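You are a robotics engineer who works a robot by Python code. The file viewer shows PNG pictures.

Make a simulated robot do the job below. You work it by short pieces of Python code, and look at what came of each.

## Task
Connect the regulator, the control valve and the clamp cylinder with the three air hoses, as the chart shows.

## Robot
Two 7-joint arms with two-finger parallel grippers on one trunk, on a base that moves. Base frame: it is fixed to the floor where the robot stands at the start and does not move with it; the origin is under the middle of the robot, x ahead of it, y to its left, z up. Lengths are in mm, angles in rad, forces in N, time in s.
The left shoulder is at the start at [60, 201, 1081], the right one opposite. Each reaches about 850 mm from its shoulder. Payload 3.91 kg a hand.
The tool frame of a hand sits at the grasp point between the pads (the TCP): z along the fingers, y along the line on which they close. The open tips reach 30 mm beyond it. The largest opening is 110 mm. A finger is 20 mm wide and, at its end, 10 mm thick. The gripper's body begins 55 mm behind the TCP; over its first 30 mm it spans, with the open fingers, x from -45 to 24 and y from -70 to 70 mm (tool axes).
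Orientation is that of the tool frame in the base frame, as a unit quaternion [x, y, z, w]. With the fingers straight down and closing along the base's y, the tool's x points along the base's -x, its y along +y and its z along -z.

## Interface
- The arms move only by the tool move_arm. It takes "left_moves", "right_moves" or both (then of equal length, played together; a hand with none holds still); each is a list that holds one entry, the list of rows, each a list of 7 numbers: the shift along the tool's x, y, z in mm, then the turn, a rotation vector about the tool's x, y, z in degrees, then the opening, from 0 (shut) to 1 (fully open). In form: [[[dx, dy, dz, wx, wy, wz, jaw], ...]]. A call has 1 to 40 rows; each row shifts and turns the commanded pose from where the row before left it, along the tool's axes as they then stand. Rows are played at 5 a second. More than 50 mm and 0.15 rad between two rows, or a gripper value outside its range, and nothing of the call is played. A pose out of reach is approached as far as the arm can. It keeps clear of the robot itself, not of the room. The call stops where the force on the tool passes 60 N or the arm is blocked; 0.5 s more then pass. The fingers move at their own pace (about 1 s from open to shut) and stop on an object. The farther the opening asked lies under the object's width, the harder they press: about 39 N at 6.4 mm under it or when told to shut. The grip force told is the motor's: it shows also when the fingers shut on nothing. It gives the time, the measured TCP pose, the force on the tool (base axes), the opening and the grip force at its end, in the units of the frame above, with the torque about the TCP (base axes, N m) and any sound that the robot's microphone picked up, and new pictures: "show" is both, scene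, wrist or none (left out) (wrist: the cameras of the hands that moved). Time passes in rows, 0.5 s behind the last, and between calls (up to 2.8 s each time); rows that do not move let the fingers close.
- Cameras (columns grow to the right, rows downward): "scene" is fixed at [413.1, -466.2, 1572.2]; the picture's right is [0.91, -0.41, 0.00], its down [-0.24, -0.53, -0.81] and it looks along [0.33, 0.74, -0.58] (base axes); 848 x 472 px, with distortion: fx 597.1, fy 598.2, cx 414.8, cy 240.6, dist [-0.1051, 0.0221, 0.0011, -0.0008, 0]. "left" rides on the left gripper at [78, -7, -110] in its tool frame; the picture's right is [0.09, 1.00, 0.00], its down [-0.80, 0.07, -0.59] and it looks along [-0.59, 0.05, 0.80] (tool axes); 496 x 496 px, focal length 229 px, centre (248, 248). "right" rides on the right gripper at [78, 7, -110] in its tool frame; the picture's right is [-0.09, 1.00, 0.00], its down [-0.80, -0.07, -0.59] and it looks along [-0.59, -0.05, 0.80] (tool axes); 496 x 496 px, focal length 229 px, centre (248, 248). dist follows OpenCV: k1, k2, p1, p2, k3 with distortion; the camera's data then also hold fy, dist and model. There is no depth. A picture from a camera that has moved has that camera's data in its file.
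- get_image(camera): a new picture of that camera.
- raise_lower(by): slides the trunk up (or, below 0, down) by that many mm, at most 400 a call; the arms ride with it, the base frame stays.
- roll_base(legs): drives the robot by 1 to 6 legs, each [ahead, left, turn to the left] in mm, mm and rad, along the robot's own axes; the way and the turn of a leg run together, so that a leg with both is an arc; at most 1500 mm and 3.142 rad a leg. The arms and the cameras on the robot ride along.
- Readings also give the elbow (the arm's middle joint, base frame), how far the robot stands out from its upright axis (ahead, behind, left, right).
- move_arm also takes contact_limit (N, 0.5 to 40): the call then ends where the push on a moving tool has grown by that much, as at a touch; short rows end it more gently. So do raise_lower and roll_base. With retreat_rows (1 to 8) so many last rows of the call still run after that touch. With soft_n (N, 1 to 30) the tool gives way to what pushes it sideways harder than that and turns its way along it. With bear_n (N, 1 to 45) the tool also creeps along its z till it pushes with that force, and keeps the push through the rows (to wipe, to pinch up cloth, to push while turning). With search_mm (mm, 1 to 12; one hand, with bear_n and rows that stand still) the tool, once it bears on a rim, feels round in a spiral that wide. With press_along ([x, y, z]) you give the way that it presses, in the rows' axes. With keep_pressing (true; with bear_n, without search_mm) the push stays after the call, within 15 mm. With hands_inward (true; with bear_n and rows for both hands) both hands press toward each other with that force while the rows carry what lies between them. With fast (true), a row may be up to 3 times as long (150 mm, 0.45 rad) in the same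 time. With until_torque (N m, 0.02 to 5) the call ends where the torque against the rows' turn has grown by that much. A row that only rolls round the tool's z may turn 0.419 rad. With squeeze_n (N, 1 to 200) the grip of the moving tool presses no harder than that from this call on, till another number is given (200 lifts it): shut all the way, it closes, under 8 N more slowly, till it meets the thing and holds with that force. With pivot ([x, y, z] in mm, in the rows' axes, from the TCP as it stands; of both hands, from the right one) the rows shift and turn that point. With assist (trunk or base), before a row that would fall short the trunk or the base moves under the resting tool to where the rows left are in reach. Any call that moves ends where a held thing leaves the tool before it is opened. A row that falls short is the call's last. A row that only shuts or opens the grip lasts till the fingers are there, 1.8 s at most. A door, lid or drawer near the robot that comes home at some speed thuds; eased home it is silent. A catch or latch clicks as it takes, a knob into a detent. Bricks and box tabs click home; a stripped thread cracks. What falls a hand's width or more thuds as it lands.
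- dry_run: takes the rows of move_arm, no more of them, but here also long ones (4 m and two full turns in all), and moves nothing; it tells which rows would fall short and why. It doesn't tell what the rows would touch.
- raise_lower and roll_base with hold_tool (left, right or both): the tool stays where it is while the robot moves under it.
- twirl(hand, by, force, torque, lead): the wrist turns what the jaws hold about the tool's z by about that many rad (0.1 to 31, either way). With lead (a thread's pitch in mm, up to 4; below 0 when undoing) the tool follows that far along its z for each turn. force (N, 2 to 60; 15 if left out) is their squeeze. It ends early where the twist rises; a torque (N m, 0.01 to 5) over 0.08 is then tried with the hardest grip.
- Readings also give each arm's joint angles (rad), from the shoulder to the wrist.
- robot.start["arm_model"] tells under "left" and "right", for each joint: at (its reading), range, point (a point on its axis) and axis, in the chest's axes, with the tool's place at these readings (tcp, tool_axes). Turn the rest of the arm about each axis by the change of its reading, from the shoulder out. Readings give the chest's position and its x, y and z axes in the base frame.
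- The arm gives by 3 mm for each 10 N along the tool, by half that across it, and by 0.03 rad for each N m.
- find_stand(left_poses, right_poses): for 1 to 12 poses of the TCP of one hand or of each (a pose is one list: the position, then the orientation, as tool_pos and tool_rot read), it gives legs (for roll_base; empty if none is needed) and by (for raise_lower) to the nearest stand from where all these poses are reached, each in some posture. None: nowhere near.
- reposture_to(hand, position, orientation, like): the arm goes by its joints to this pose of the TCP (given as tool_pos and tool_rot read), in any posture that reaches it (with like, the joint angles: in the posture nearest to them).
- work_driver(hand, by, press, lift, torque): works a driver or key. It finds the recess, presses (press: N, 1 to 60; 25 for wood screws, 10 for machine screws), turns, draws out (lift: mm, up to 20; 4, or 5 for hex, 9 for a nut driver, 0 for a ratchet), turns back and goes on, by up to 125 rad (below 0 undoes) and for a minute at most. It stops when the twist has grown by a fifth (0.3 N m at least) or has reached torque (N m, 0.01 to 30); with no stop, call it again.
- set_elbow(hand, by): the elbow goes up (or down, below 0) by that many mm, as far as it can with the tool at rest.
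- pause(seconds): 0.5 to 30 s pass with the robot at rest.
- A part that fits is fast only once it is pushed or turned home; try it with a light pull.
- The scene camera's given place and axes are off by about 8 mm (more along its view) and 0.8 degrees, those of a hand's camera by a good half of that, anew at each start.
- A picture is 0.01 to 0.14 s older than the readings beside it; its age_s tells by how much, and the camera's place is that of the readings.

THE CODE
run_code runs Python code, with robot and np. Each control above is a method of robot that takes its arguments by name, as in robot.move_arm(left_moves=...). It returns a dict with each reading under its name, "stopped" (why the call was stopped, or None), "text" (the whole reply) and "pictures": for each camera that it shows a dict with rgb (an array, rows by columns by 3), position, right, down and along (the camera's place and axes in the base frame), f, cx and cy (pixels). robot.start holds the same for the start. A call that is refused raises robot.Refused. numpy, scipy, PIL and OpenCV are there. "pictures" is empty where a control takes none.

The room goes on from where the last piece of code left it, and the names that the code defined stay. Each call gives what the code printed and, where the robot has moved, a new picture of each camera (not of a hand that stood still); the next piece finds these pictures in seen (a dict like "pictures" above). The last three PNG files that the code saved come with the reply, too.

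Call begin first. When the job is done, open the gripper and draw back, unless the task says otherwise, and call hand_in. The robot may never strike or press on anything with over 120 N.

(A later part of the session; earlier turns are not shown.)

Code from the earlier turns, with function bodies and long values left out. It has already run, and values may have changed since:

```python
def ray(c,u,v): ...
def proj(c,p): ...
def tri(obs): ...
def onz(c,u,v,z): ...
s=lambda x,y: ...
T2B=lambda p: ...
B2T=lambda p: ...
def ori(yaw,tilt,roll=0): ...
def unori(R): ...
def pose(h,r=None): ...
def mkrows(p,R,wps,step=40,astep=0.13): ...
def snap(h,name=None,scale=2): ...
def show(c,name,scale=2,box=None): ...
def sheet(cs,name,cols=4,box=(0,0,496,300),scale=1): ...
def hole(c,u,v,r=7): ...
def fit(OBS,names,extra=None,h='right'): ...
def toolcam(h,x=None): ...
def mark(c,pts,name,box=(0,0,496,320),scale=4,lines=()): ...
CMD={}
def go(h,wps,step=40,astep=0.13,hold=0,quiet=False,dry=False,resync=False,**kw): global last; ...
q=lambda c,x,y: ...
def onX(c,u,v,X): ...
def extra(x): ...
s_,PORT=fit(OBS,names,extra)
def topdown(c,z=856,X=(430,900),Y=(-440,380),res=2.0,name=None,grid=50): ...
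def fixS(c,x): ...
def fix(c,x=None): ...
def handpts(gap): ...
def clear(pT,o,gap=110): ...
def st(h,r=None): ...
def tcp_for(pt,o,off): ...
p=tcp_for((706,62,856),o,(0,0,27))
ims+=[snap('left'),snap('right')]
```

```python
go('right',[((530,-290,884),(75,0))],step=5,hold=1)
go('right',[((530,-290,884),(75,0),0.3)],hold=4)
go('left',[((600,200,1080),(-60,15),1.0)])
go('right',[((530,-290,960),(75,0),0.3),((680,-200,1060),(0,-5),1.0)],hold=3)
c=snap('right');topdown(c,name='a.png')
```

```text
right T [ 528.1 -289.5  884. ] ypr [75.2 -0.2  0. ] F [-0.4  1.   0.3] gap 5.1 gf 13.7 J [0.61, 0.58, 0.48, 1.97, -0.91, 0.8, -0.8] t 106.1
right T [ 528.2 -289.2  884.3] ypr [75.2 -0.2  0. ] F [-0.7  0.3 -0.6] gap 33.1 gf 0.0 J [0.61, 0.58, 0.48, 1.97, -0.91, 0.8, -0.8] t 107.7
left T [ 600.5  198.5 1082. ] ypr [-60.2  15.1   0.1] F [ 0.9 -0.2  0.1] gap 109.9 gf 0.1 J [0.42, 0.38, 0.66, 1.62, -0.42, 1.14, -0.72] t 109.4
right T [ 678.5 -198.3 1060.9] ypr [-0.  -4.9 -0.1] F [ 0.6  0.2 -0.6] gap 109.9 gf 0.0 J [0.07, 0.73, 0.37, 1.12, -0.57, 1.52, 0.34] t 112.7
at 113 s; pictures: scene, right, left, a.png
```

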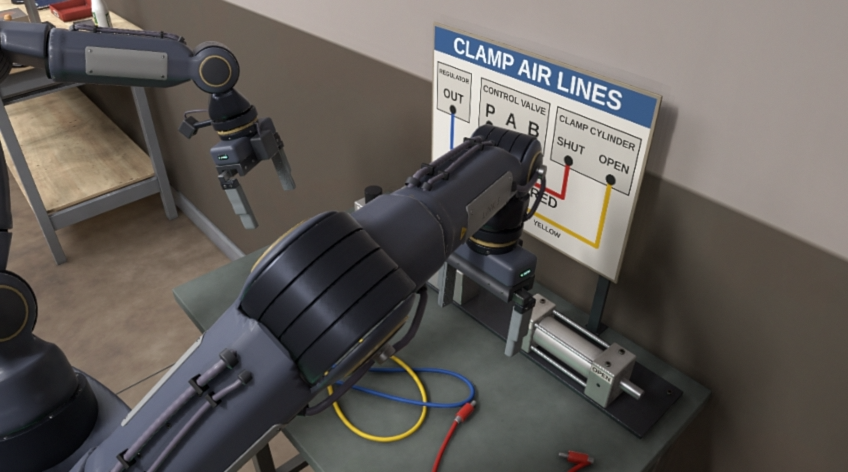

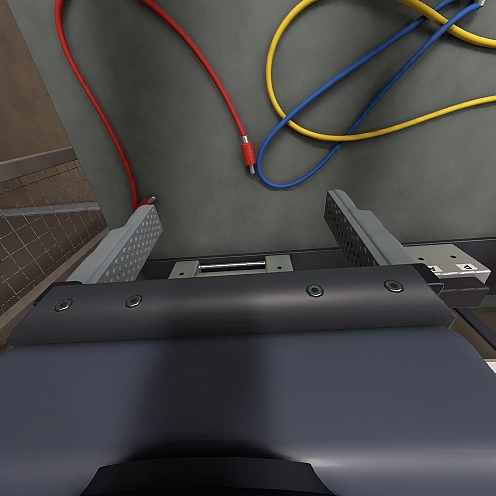

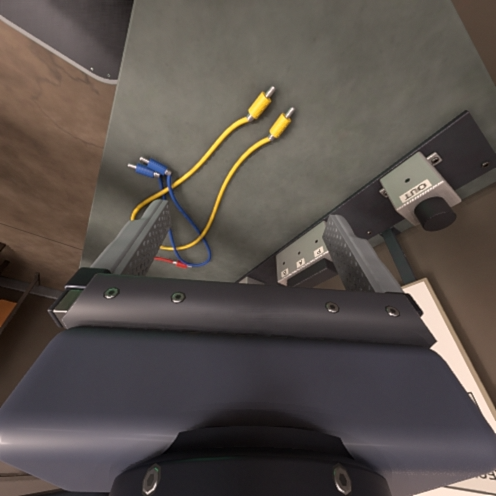

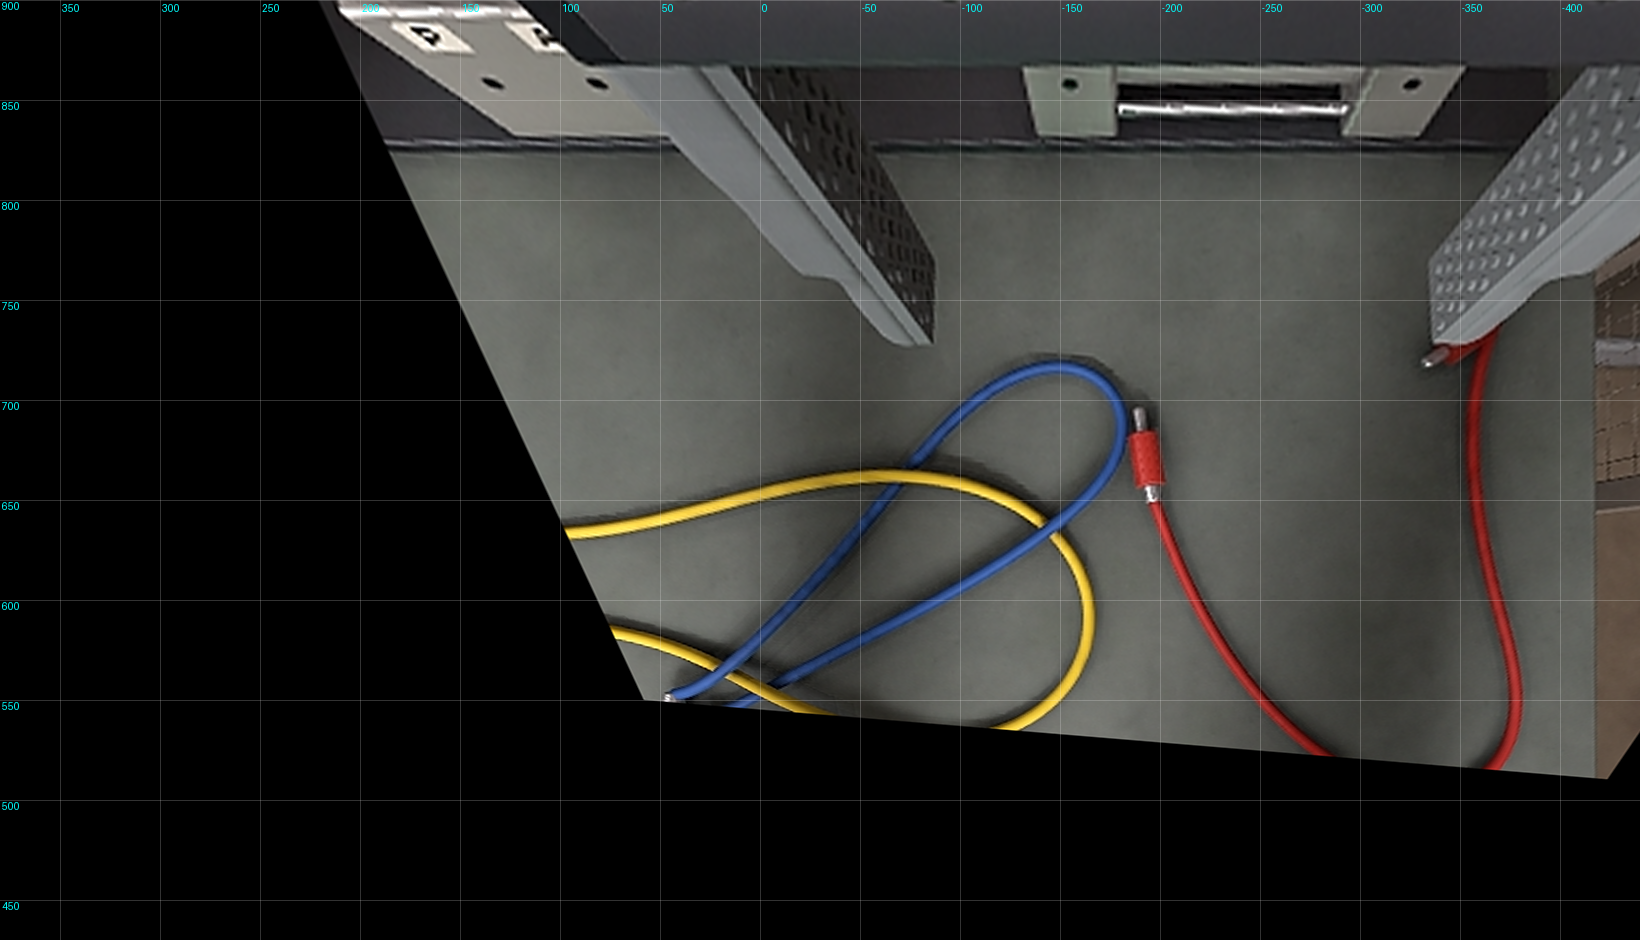

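```python
last=robot.roll_base(legs=[[70,70,0]]);CMD.clear();st('right');st('left');print(last['robot x, y, heading'])
go('right',[((700,-200,1020),(0,15),1.0)],hold=2)
c=snap('right')
for n in ['SHUT','OPEN','B']:
    u,v=proj(fix(c),T2B(PORT[n]));print(n,u,v,hole(c,u,v,6))
go('right',[((620,-330,1080),(70,15),1.0)],hold=1)
o=(-95,20)
p=tcp_for((716,-148,853),o,(3,0,27));p[2]=883.5;print(p,clear(p,o,30))
go('left',[((680,0,1020),(-80,20),0.27),(p+[0,0,40],o,0.27)],hold=3)
l0=snap('left');r0=snap('right');sheet([l0,r0],'a.png',2,scale=2)
topdown(l0,z=853,X=(620,830),Y=(-260,40),res=4,name='b.png',grid=20)
```

```text
right T [ 749.3 -128.1 1059.9] ypr [ 0.1 -4.9 -0.1] F [ 0.   0.1 -0.7] gap 109.9 gf 0.0 J [0.07, 0.73, 0.37, 1.12, -0.57, 1.52, 0.34] t 114.2
left T [ 672.4  269.4 1084. ] ypr [-60.2  15.1  -0. ] F [-0.   0.2  0. ] gap 109.9 gf 0.1 J [0.42, 0.38, 0.66, 1.62, -0.41, 1.14, -0.72] t 114.2
[155.2, 119.4, 0.29]
right T [ 700.5 -199.8 1018.9] ypr [ 0.1 15.  -0.1] F [-0.1 -0.2 -0.4] gap 109.9 gf 0.0 J [0.31, 0.41, 0.35, 1.7, -0.64, 0.87, 0.32] t 115.4
SHUT 278.7968175634783 225.62670417516833 (np.float64(278.4921947638855), np.float64(225.51225838023), np.float64(13.082586427656853))
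OPEN 167.44980965170032 233.9696679521505 (np.float64(167.23580146460537), np.float64(233.6099267697315), np.float64(13.186695278969957))
B 402.3007955418225 216.42016459144008 (np.float64(403.58495967195995), np.float64(216.46153846153845), np.float64(15.888444990780577))
right T [ 618.5 -331.3 1080.7] ypr [70.2 15.3 -0.1] F [-0.5 -0.3 -0.5] gap 109.9 gf 0.0 J [0.94, 0.29, 0.64, 1.49, -0.24, 1.3, -1.52] t 118.0
[ 716.6 -141.6  883.5] (np.float64(1.9), 'shut', np.float64(38.9))
left T [ 716.1 -140.   922.7] ypr [-94.8  20.1   0. ] F [0.6 0.9 0.5] gap 29.7 gf 0.1 J [-0.37, 1.35, 0.62, 0.9, -0.68, 1.08, -0.75] t 121.7
at 122 s; pictures: scene, right, left, a.png, b.png
```

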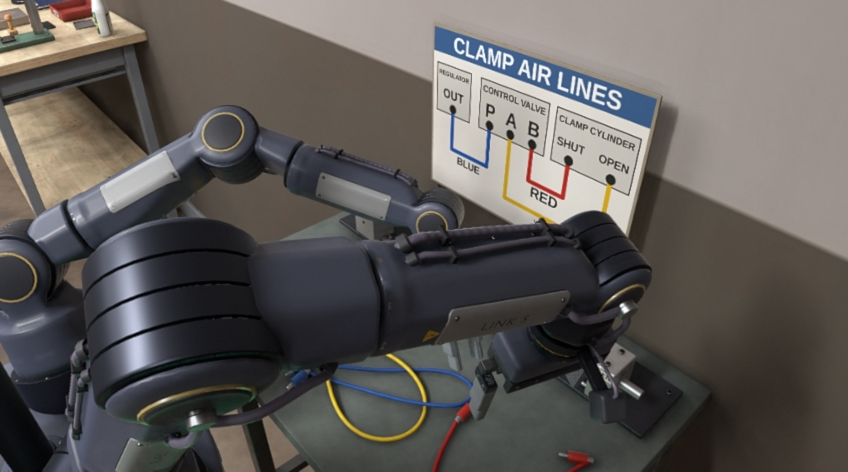

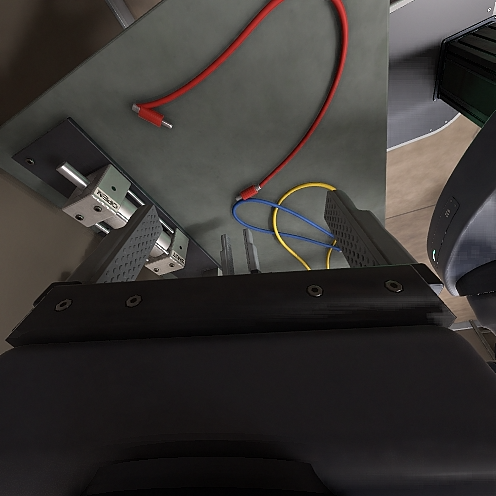

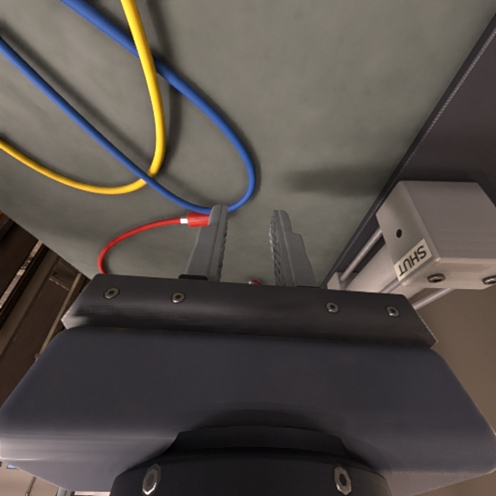

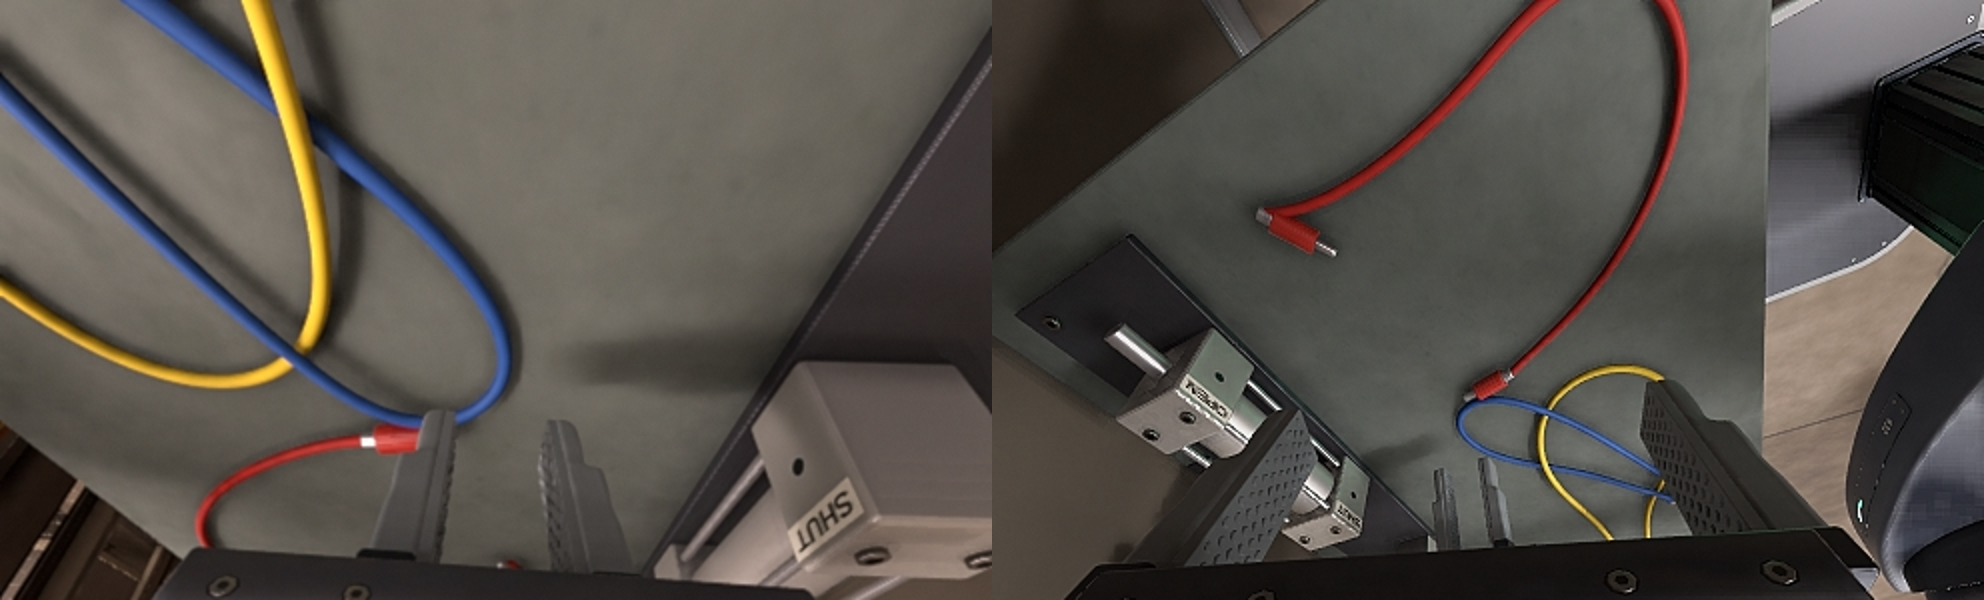

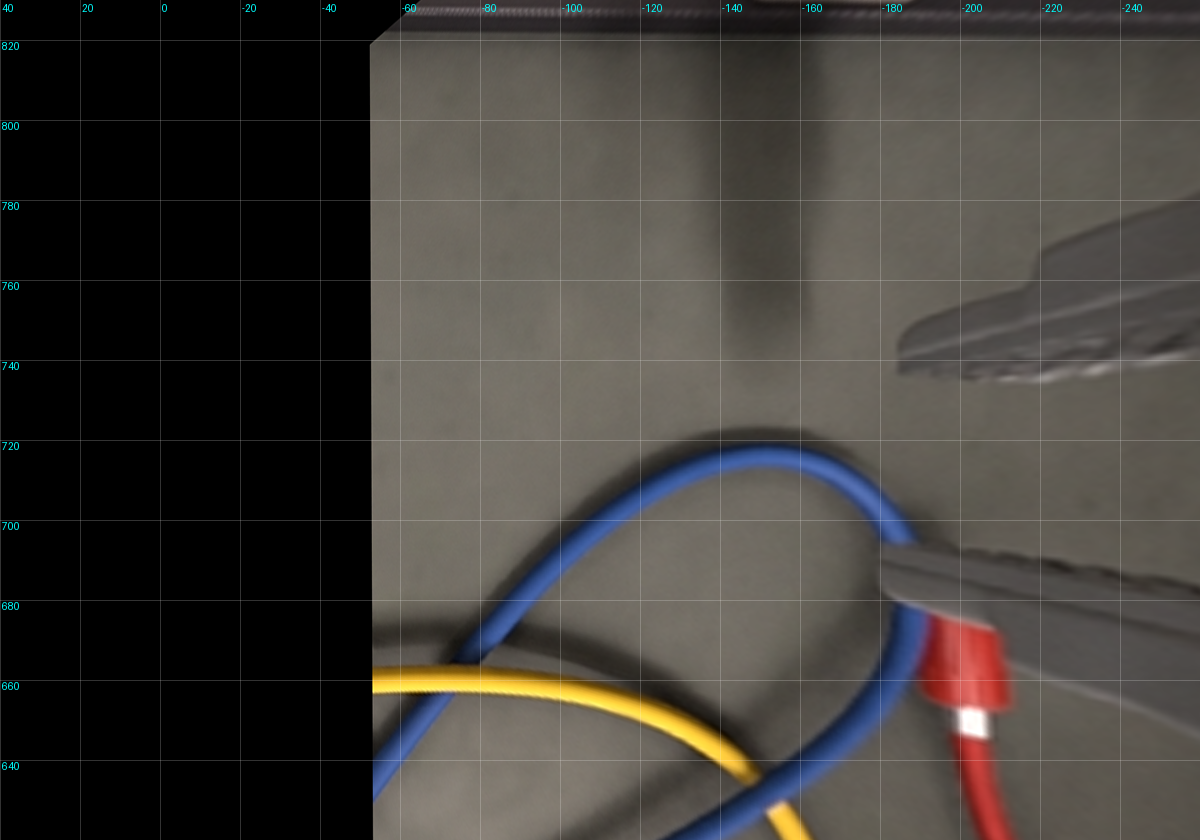

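```python
o=(-100,20);p=p+[-1,-7,0]
go('left',[(p+[0,0,15],o,0.25),(p,o,0.25)],step=8,hold=2,contact_limit=6)
go('left',[(p,o,0.0)],hold=4,squeeze_n=14)
ims=[]
for q_,o in [((700,-125,950),(-100,10)),((665,-80,1030),(-100,0)),((630,-40,1100),(-100,0))]:
    go('left',[(q_,o)],step=10,astep=0.05,hold=2)
    ims+=[snap('left'),snap('right')]
sheet(ims,'a.png',2,scale=2)
```

```text
left T [ 716.1 -147.9  882.6] ypr [-99.8  20.   -0.1] F [ 0.3  0.9 -0.1] gap 27.7 gf 0.0 J [-0.36, 1.45, 0.64, 0.84, -0.72, 1.07, -0.85] t 123.9
left T [ 715.8 -148.   882.7] ypr [-99.8  20.1   0.1] F [-0.2  0.6  0.6] gap 4.8 gf 15.7 J [-0.36, 1.45, 0.64, 0.84, -0.72, 1.07, -0.85] t 126.8
left T [ 702.  -122.4  950.3] ypr [-100.     9.7   -0.2] F [0.3 0.3 0.2] gap 4.8 gf 15.4 J [-0.45, 1.31, 0.58, 0.87, -0.72, 1.27, -0.77] t 128.9
left T [ 666.   -80.1 1030.1] ypr [-99.8   0.2  -0.2] F [ 0.1 -0.2  0.2] gap 4.8 gf 15.4 J [-0.5, 1.09, 0.55, 1.01, -0.71, 1.46, -0.69] t 131.6
left T [ 631.2  -39.  1101. ] ypr [-99.8   0.1  -0.3] F [-0.2  0.4  0.4] gap 4.9 gf 15.4 J [-0.46, 0.89, 0.61, 1.16, -0.66, 1.54, -0.66] t 134.9
at 135 s; pictures: scene, left, a.png
```

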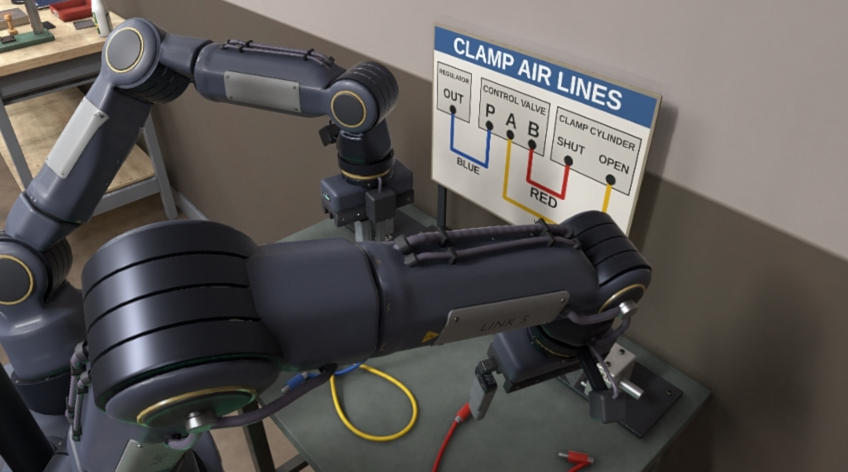

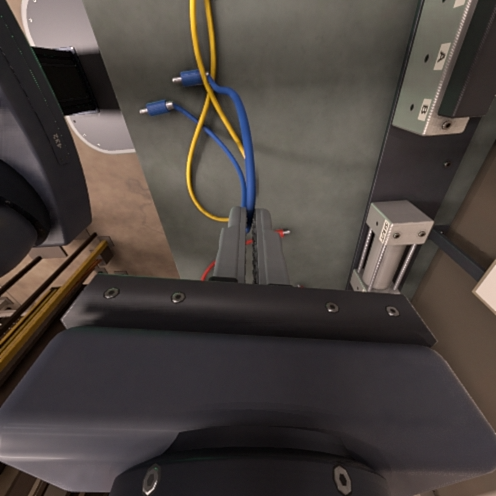

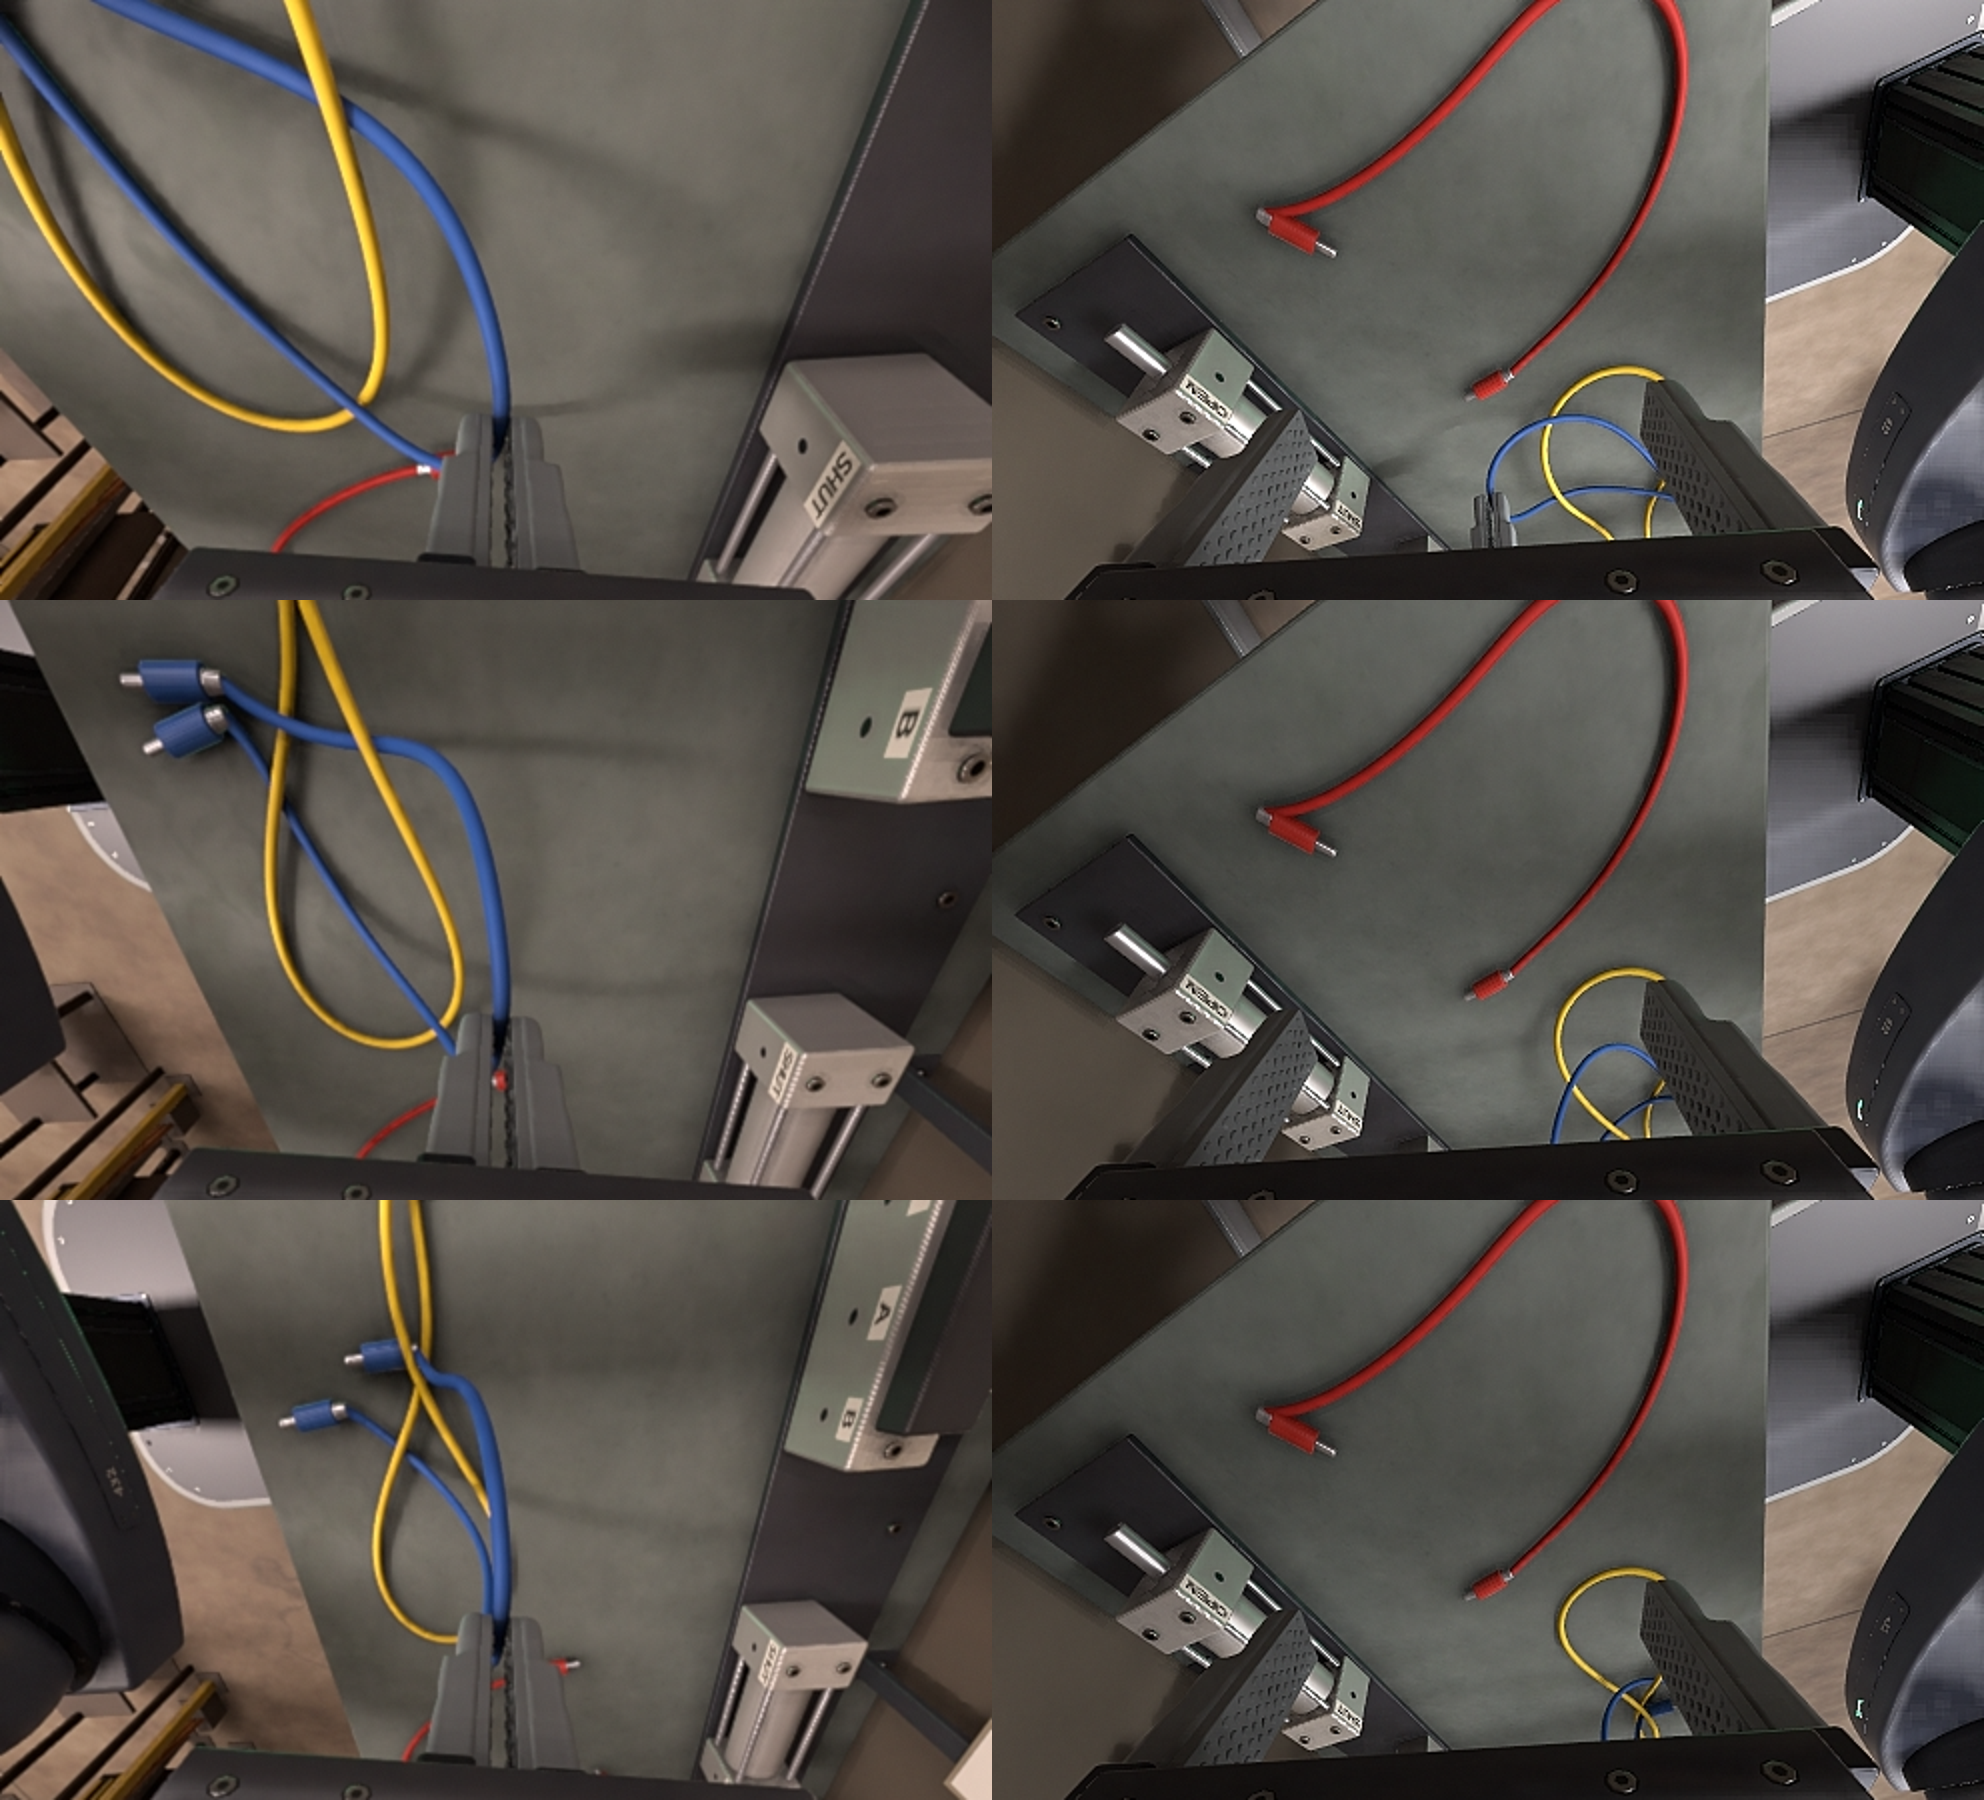

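```python
go('right',[((610,-200,990),(85,35),1.0)],hold=1)
ims=[]
for q_,o in [((610,-20,1150),(-100,0)),((605,-15,1190),(-100,0)),((605,-15,1225),(-100,0))]:
    go('left',[(q_,o)],step=7,astep=0.05,hold=2)
    ims+=[snap('left'),snap('right')]
sheet(ims,'a.png',2,scale=2)
```

```text
right T [ 610.6 -198.5  988.5] ypr [85.2 35.1  0.2] F [ 0.4 -0.  -0.5] gap 109.9 gf 0.1 J [0.96, 0.46, 0.73, 1.8, -0.04, 1.02, -1.75] t 136.1
left T [ 610.1  -18.  1149.7] ypr [-99.8   0.2  -0.2] F [ 0.7 -0.6 -1.2] gap 4.9 gf 15.7 J [-0.46, 0.78, 0.64, 1.17, -0.61, 1.63, -0.67] t 138.4
left T [ 605.3  -14.  1189.8] ypr [-99.8   0.2  -0.2] F [ 0.1 -0.1 -0.3] gap 4.9 gf 15.3 J [-0.49, 0.75, 0.64, 1.08, -0.6, 1.74, -0.7] t 140.1
left T [ 605.9  -13.5 1226.4] ypr [-99.8   0.2  -0.2] F [-0.2  0.6  0.1] gap 4.9 gf 15.7 J [-0.54, 0.76, 0.64, 0.94, -0.6, 1.84, -0.73] t 142.5
at 144 s; pictures: scene, right, left, a.png
```

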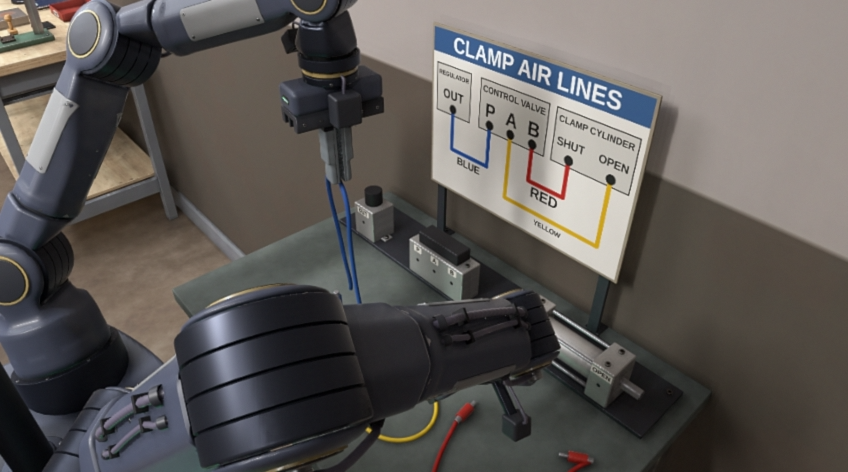

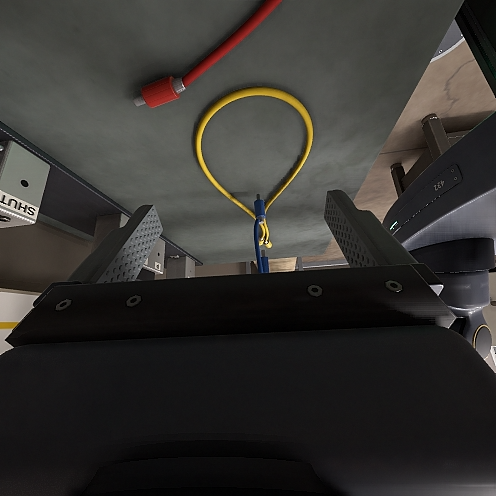

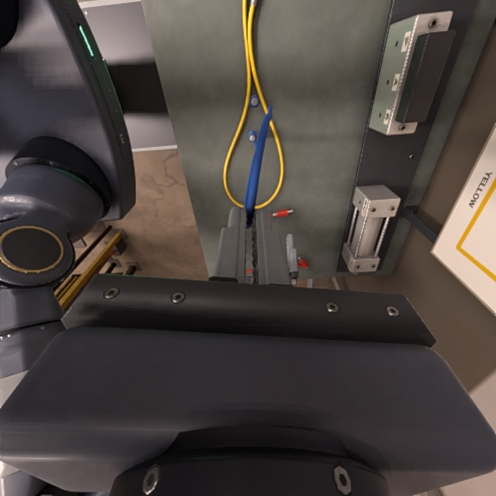

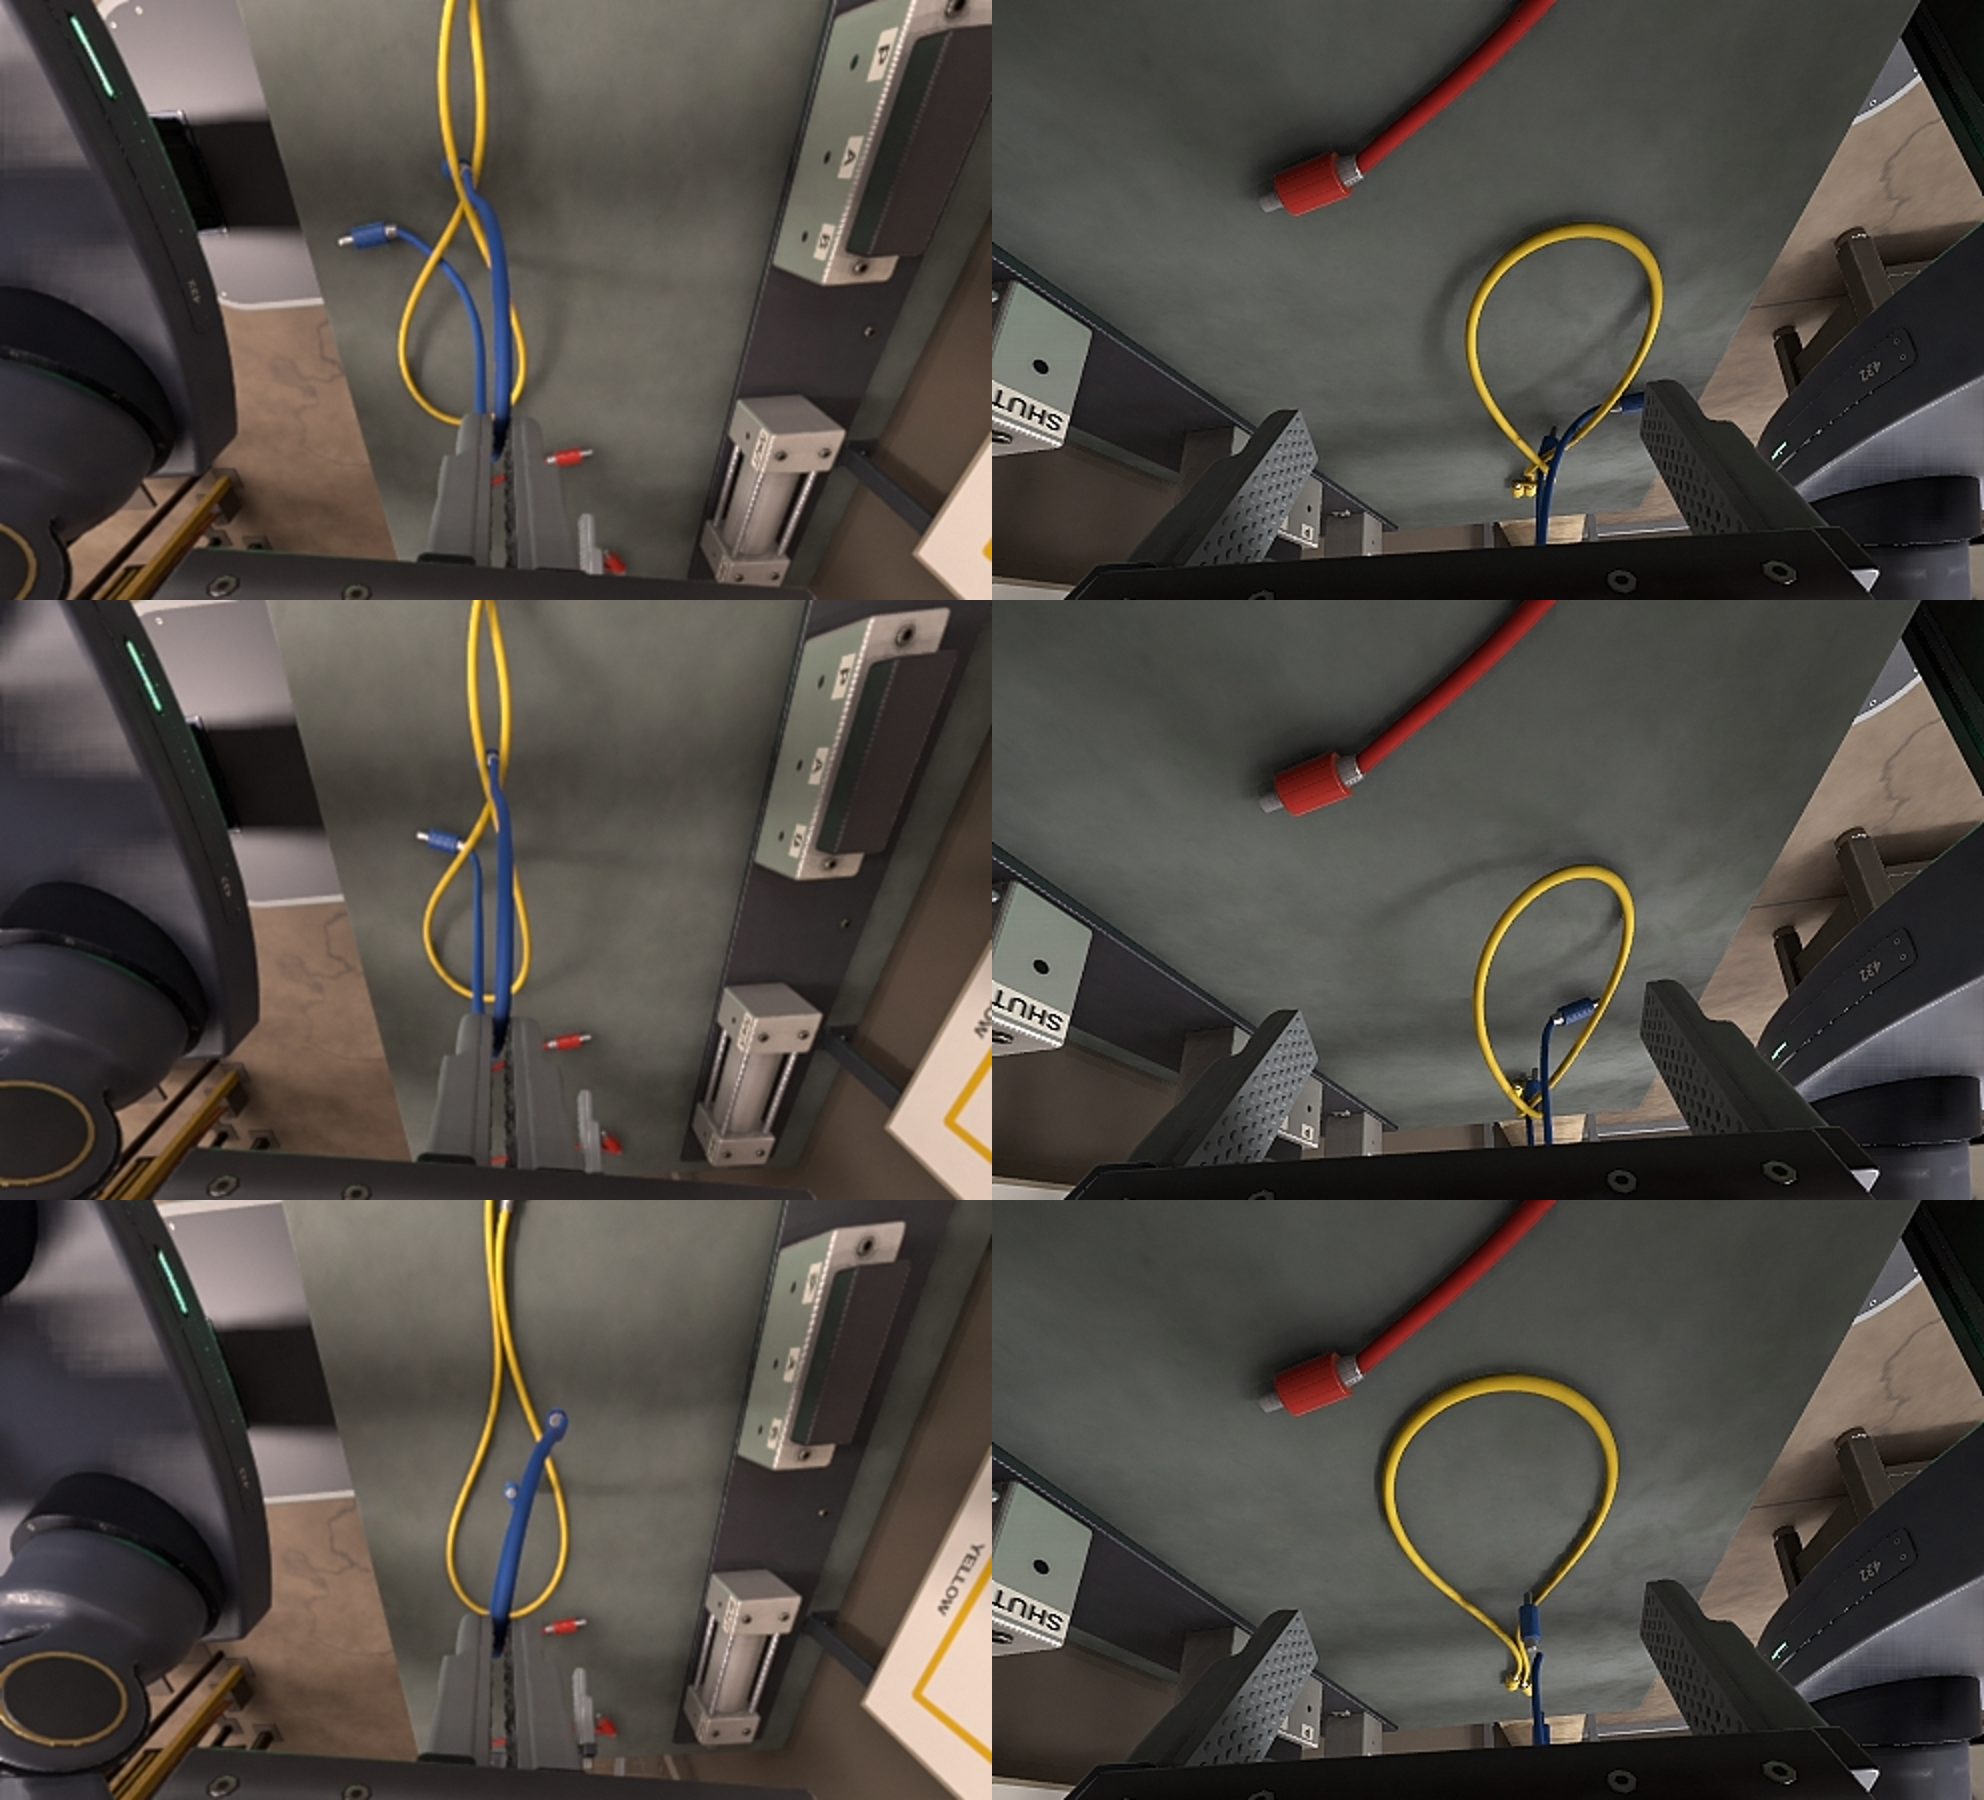

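```python
go('right',[((640,-100,1020),(70,35),1.0)],hold=1)
go('left',[((620,30,1245),(-90,0)),((735,315,1235),(0,0))],step=12,astep=0.08,hold=10)
ims=[snap('left'),snap('right')]
go('left',[((735,255,1190),(0,0)),((738,200,1140),(0,0))],step=8,hold=1)
ims+=[snap('left'),snap('right')]
sheet(ims,'a.png',2,scale=2)
```

```text
right T [ 639.   -99.4 1019.5] ypr [69.7 34.8  0. ] F [-0.3  0.6 -0.6] gap 109.9 gf 0.1 J [0.67, 0.38, 0.7, 1.91, -0.02, 0.74, -1.27] t 148.5
left T [ 735.1  317.5 1235.3] ypr [-0.2 -0.2  0.3] F [ 0.2  0.3 -1.2] gap 4.9 gf 15.3 J [-0.08, 0.61, 0.24, 0.7, -0.51, 1.9, 0.12] t 158.1
left T [ 737.3  202.7 1138.4] ypr [-0.2 -0.2  0.3] F [ 0.1  0.5 -0.6] gap 4.9 gf 15.1 J [-0.16, 0.66, 0.3, 1.05, -0.5, 1.6, 0.43] t 163.7
at 165 s; pictures: scene, right, left, a.png
```

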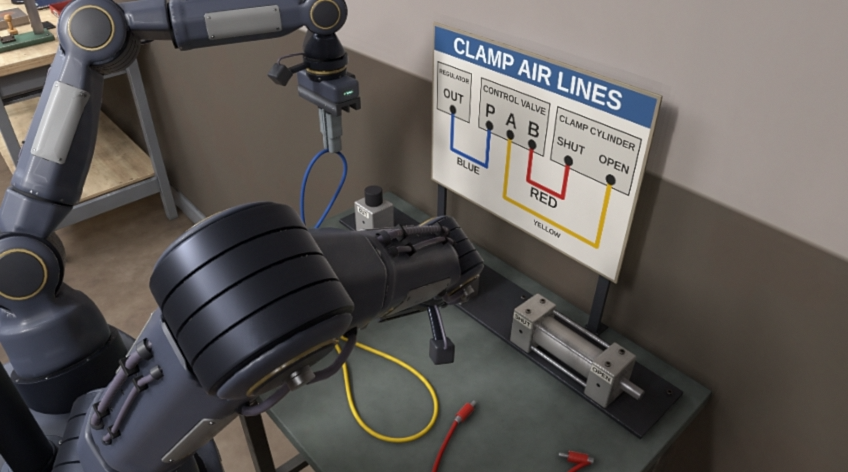

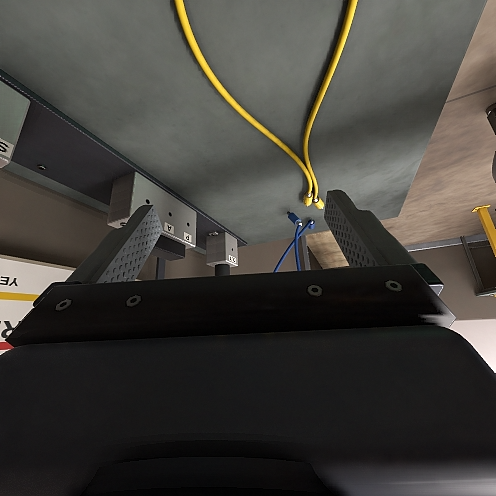

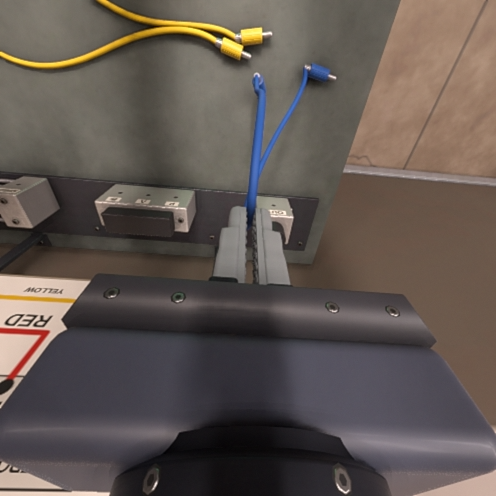

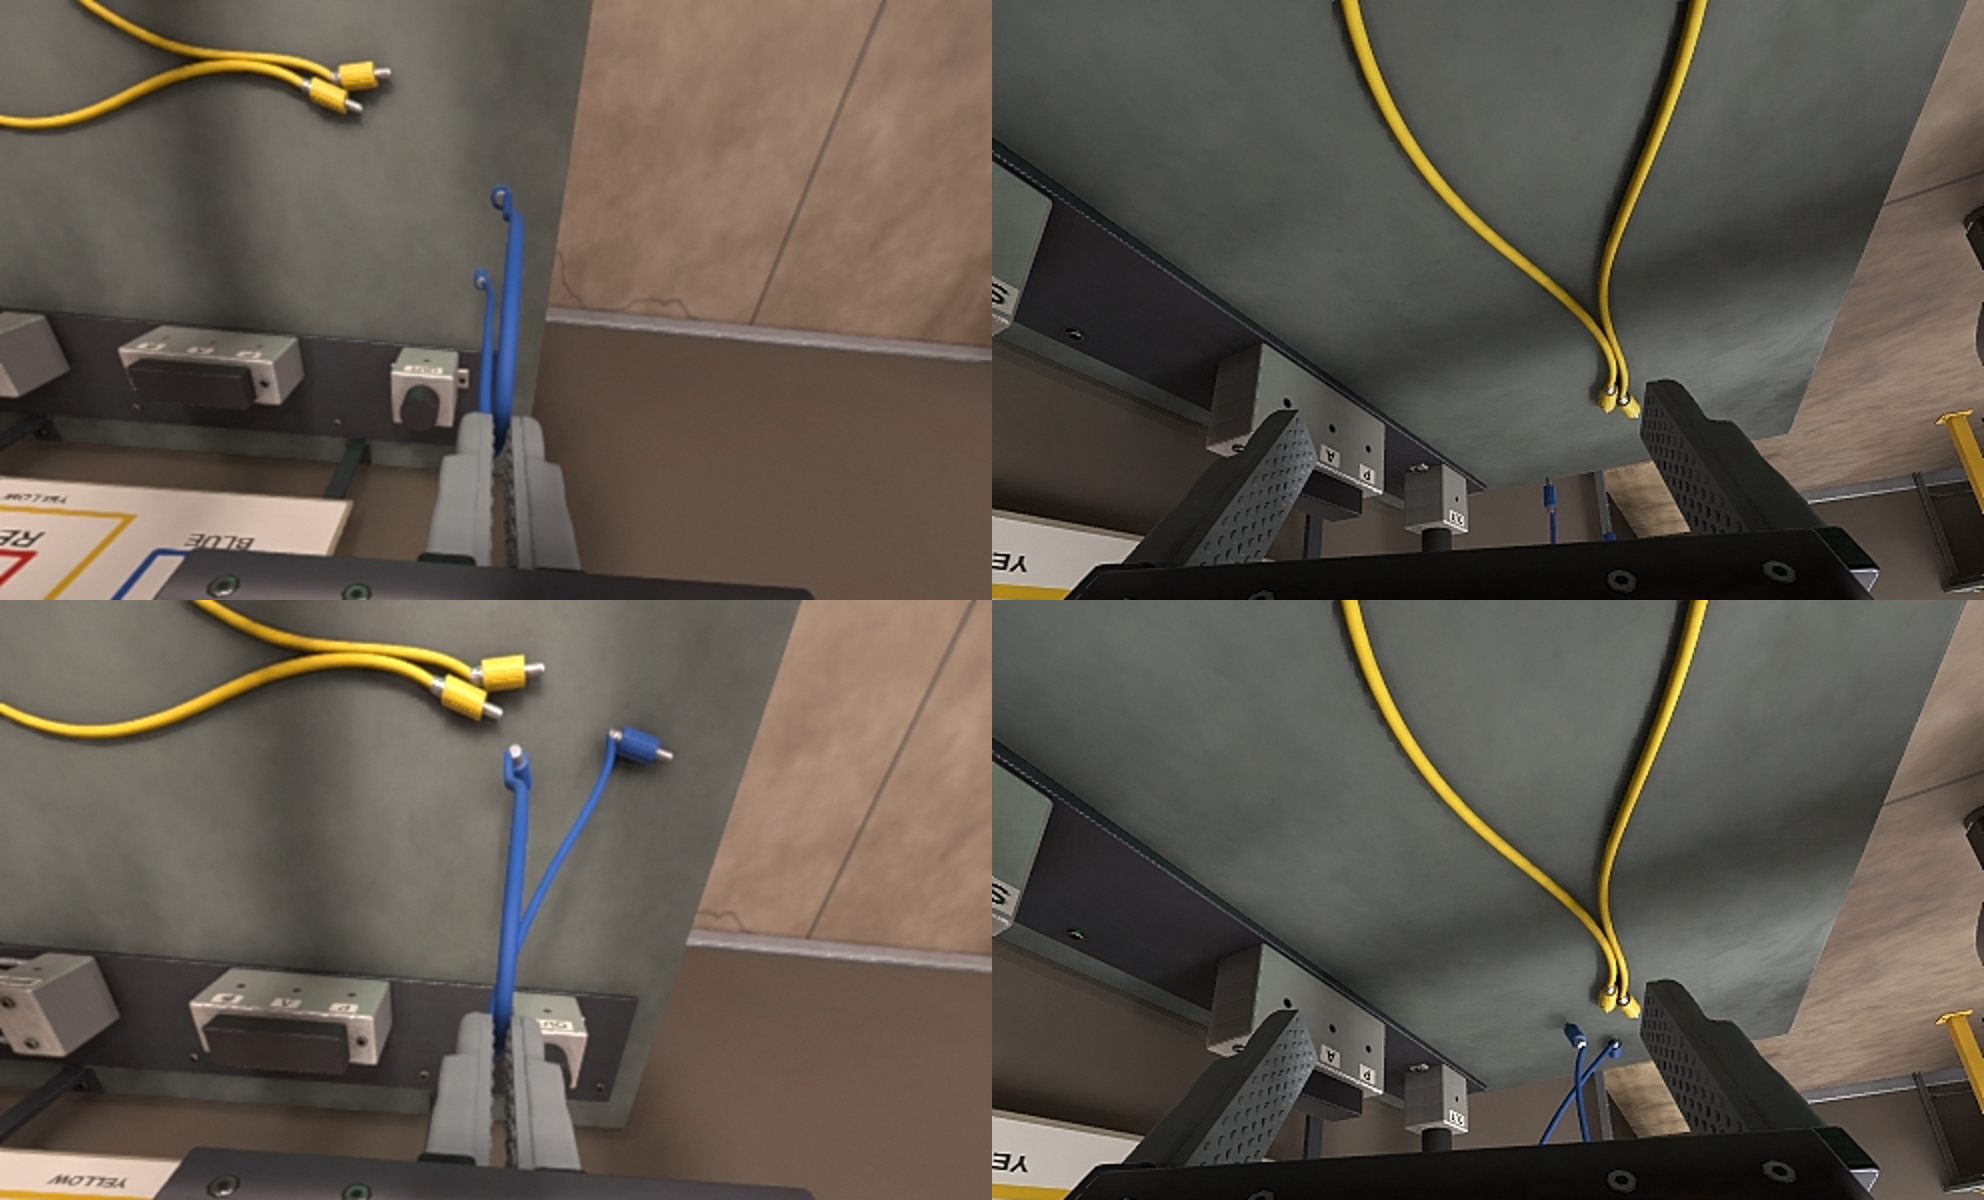

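```python
go('right',[((600,-200,1040),(60,30),1.0)],hold=1)
go('left',[((770,190,1145),(0,25))],step=8,astep=0.05,hold=4)
ims=[snap('left'),snap('right')]
go('left',[((775,135,1095),(0,25)),((770,80,1030),(0,25))],step=8,hold=1)
ims+=[snap('left'),snap('right')]
sheet(ims,'a.png',2,scale=2)
```

```text
right T [ 598.6 -199.9 1039.9] ypr [60.2 30.2  0. ] F [-0.1 -0.3 -0.1] gap 109.9 gf 0.0 J [0.92, 0.14, 0.66, 1.94, 0.12, 0.87, -1.44] t 167.0
left T [ 771.4  193.2 1144.3] ypr [-0.  25.1 -0.2] F [-0.  -0.4 -0.6] gap 4.9 gf 15.4 J [-0.19, 0.52, 0.26, 1.34, -0.68, 1.09, 0.58] t 169.8
left T [ 768.6   82.6 1030. ] ypr [-0. 25. -0.] F [ 0.2 -1.1  0.3] gap 4.9 gf 15.6 J [-0.36, 0.77, 0.19, 1.41, -0.84, 0.89, 0.93] t 175.6
at 176 s; pictures: scene, right, left, a.png
```

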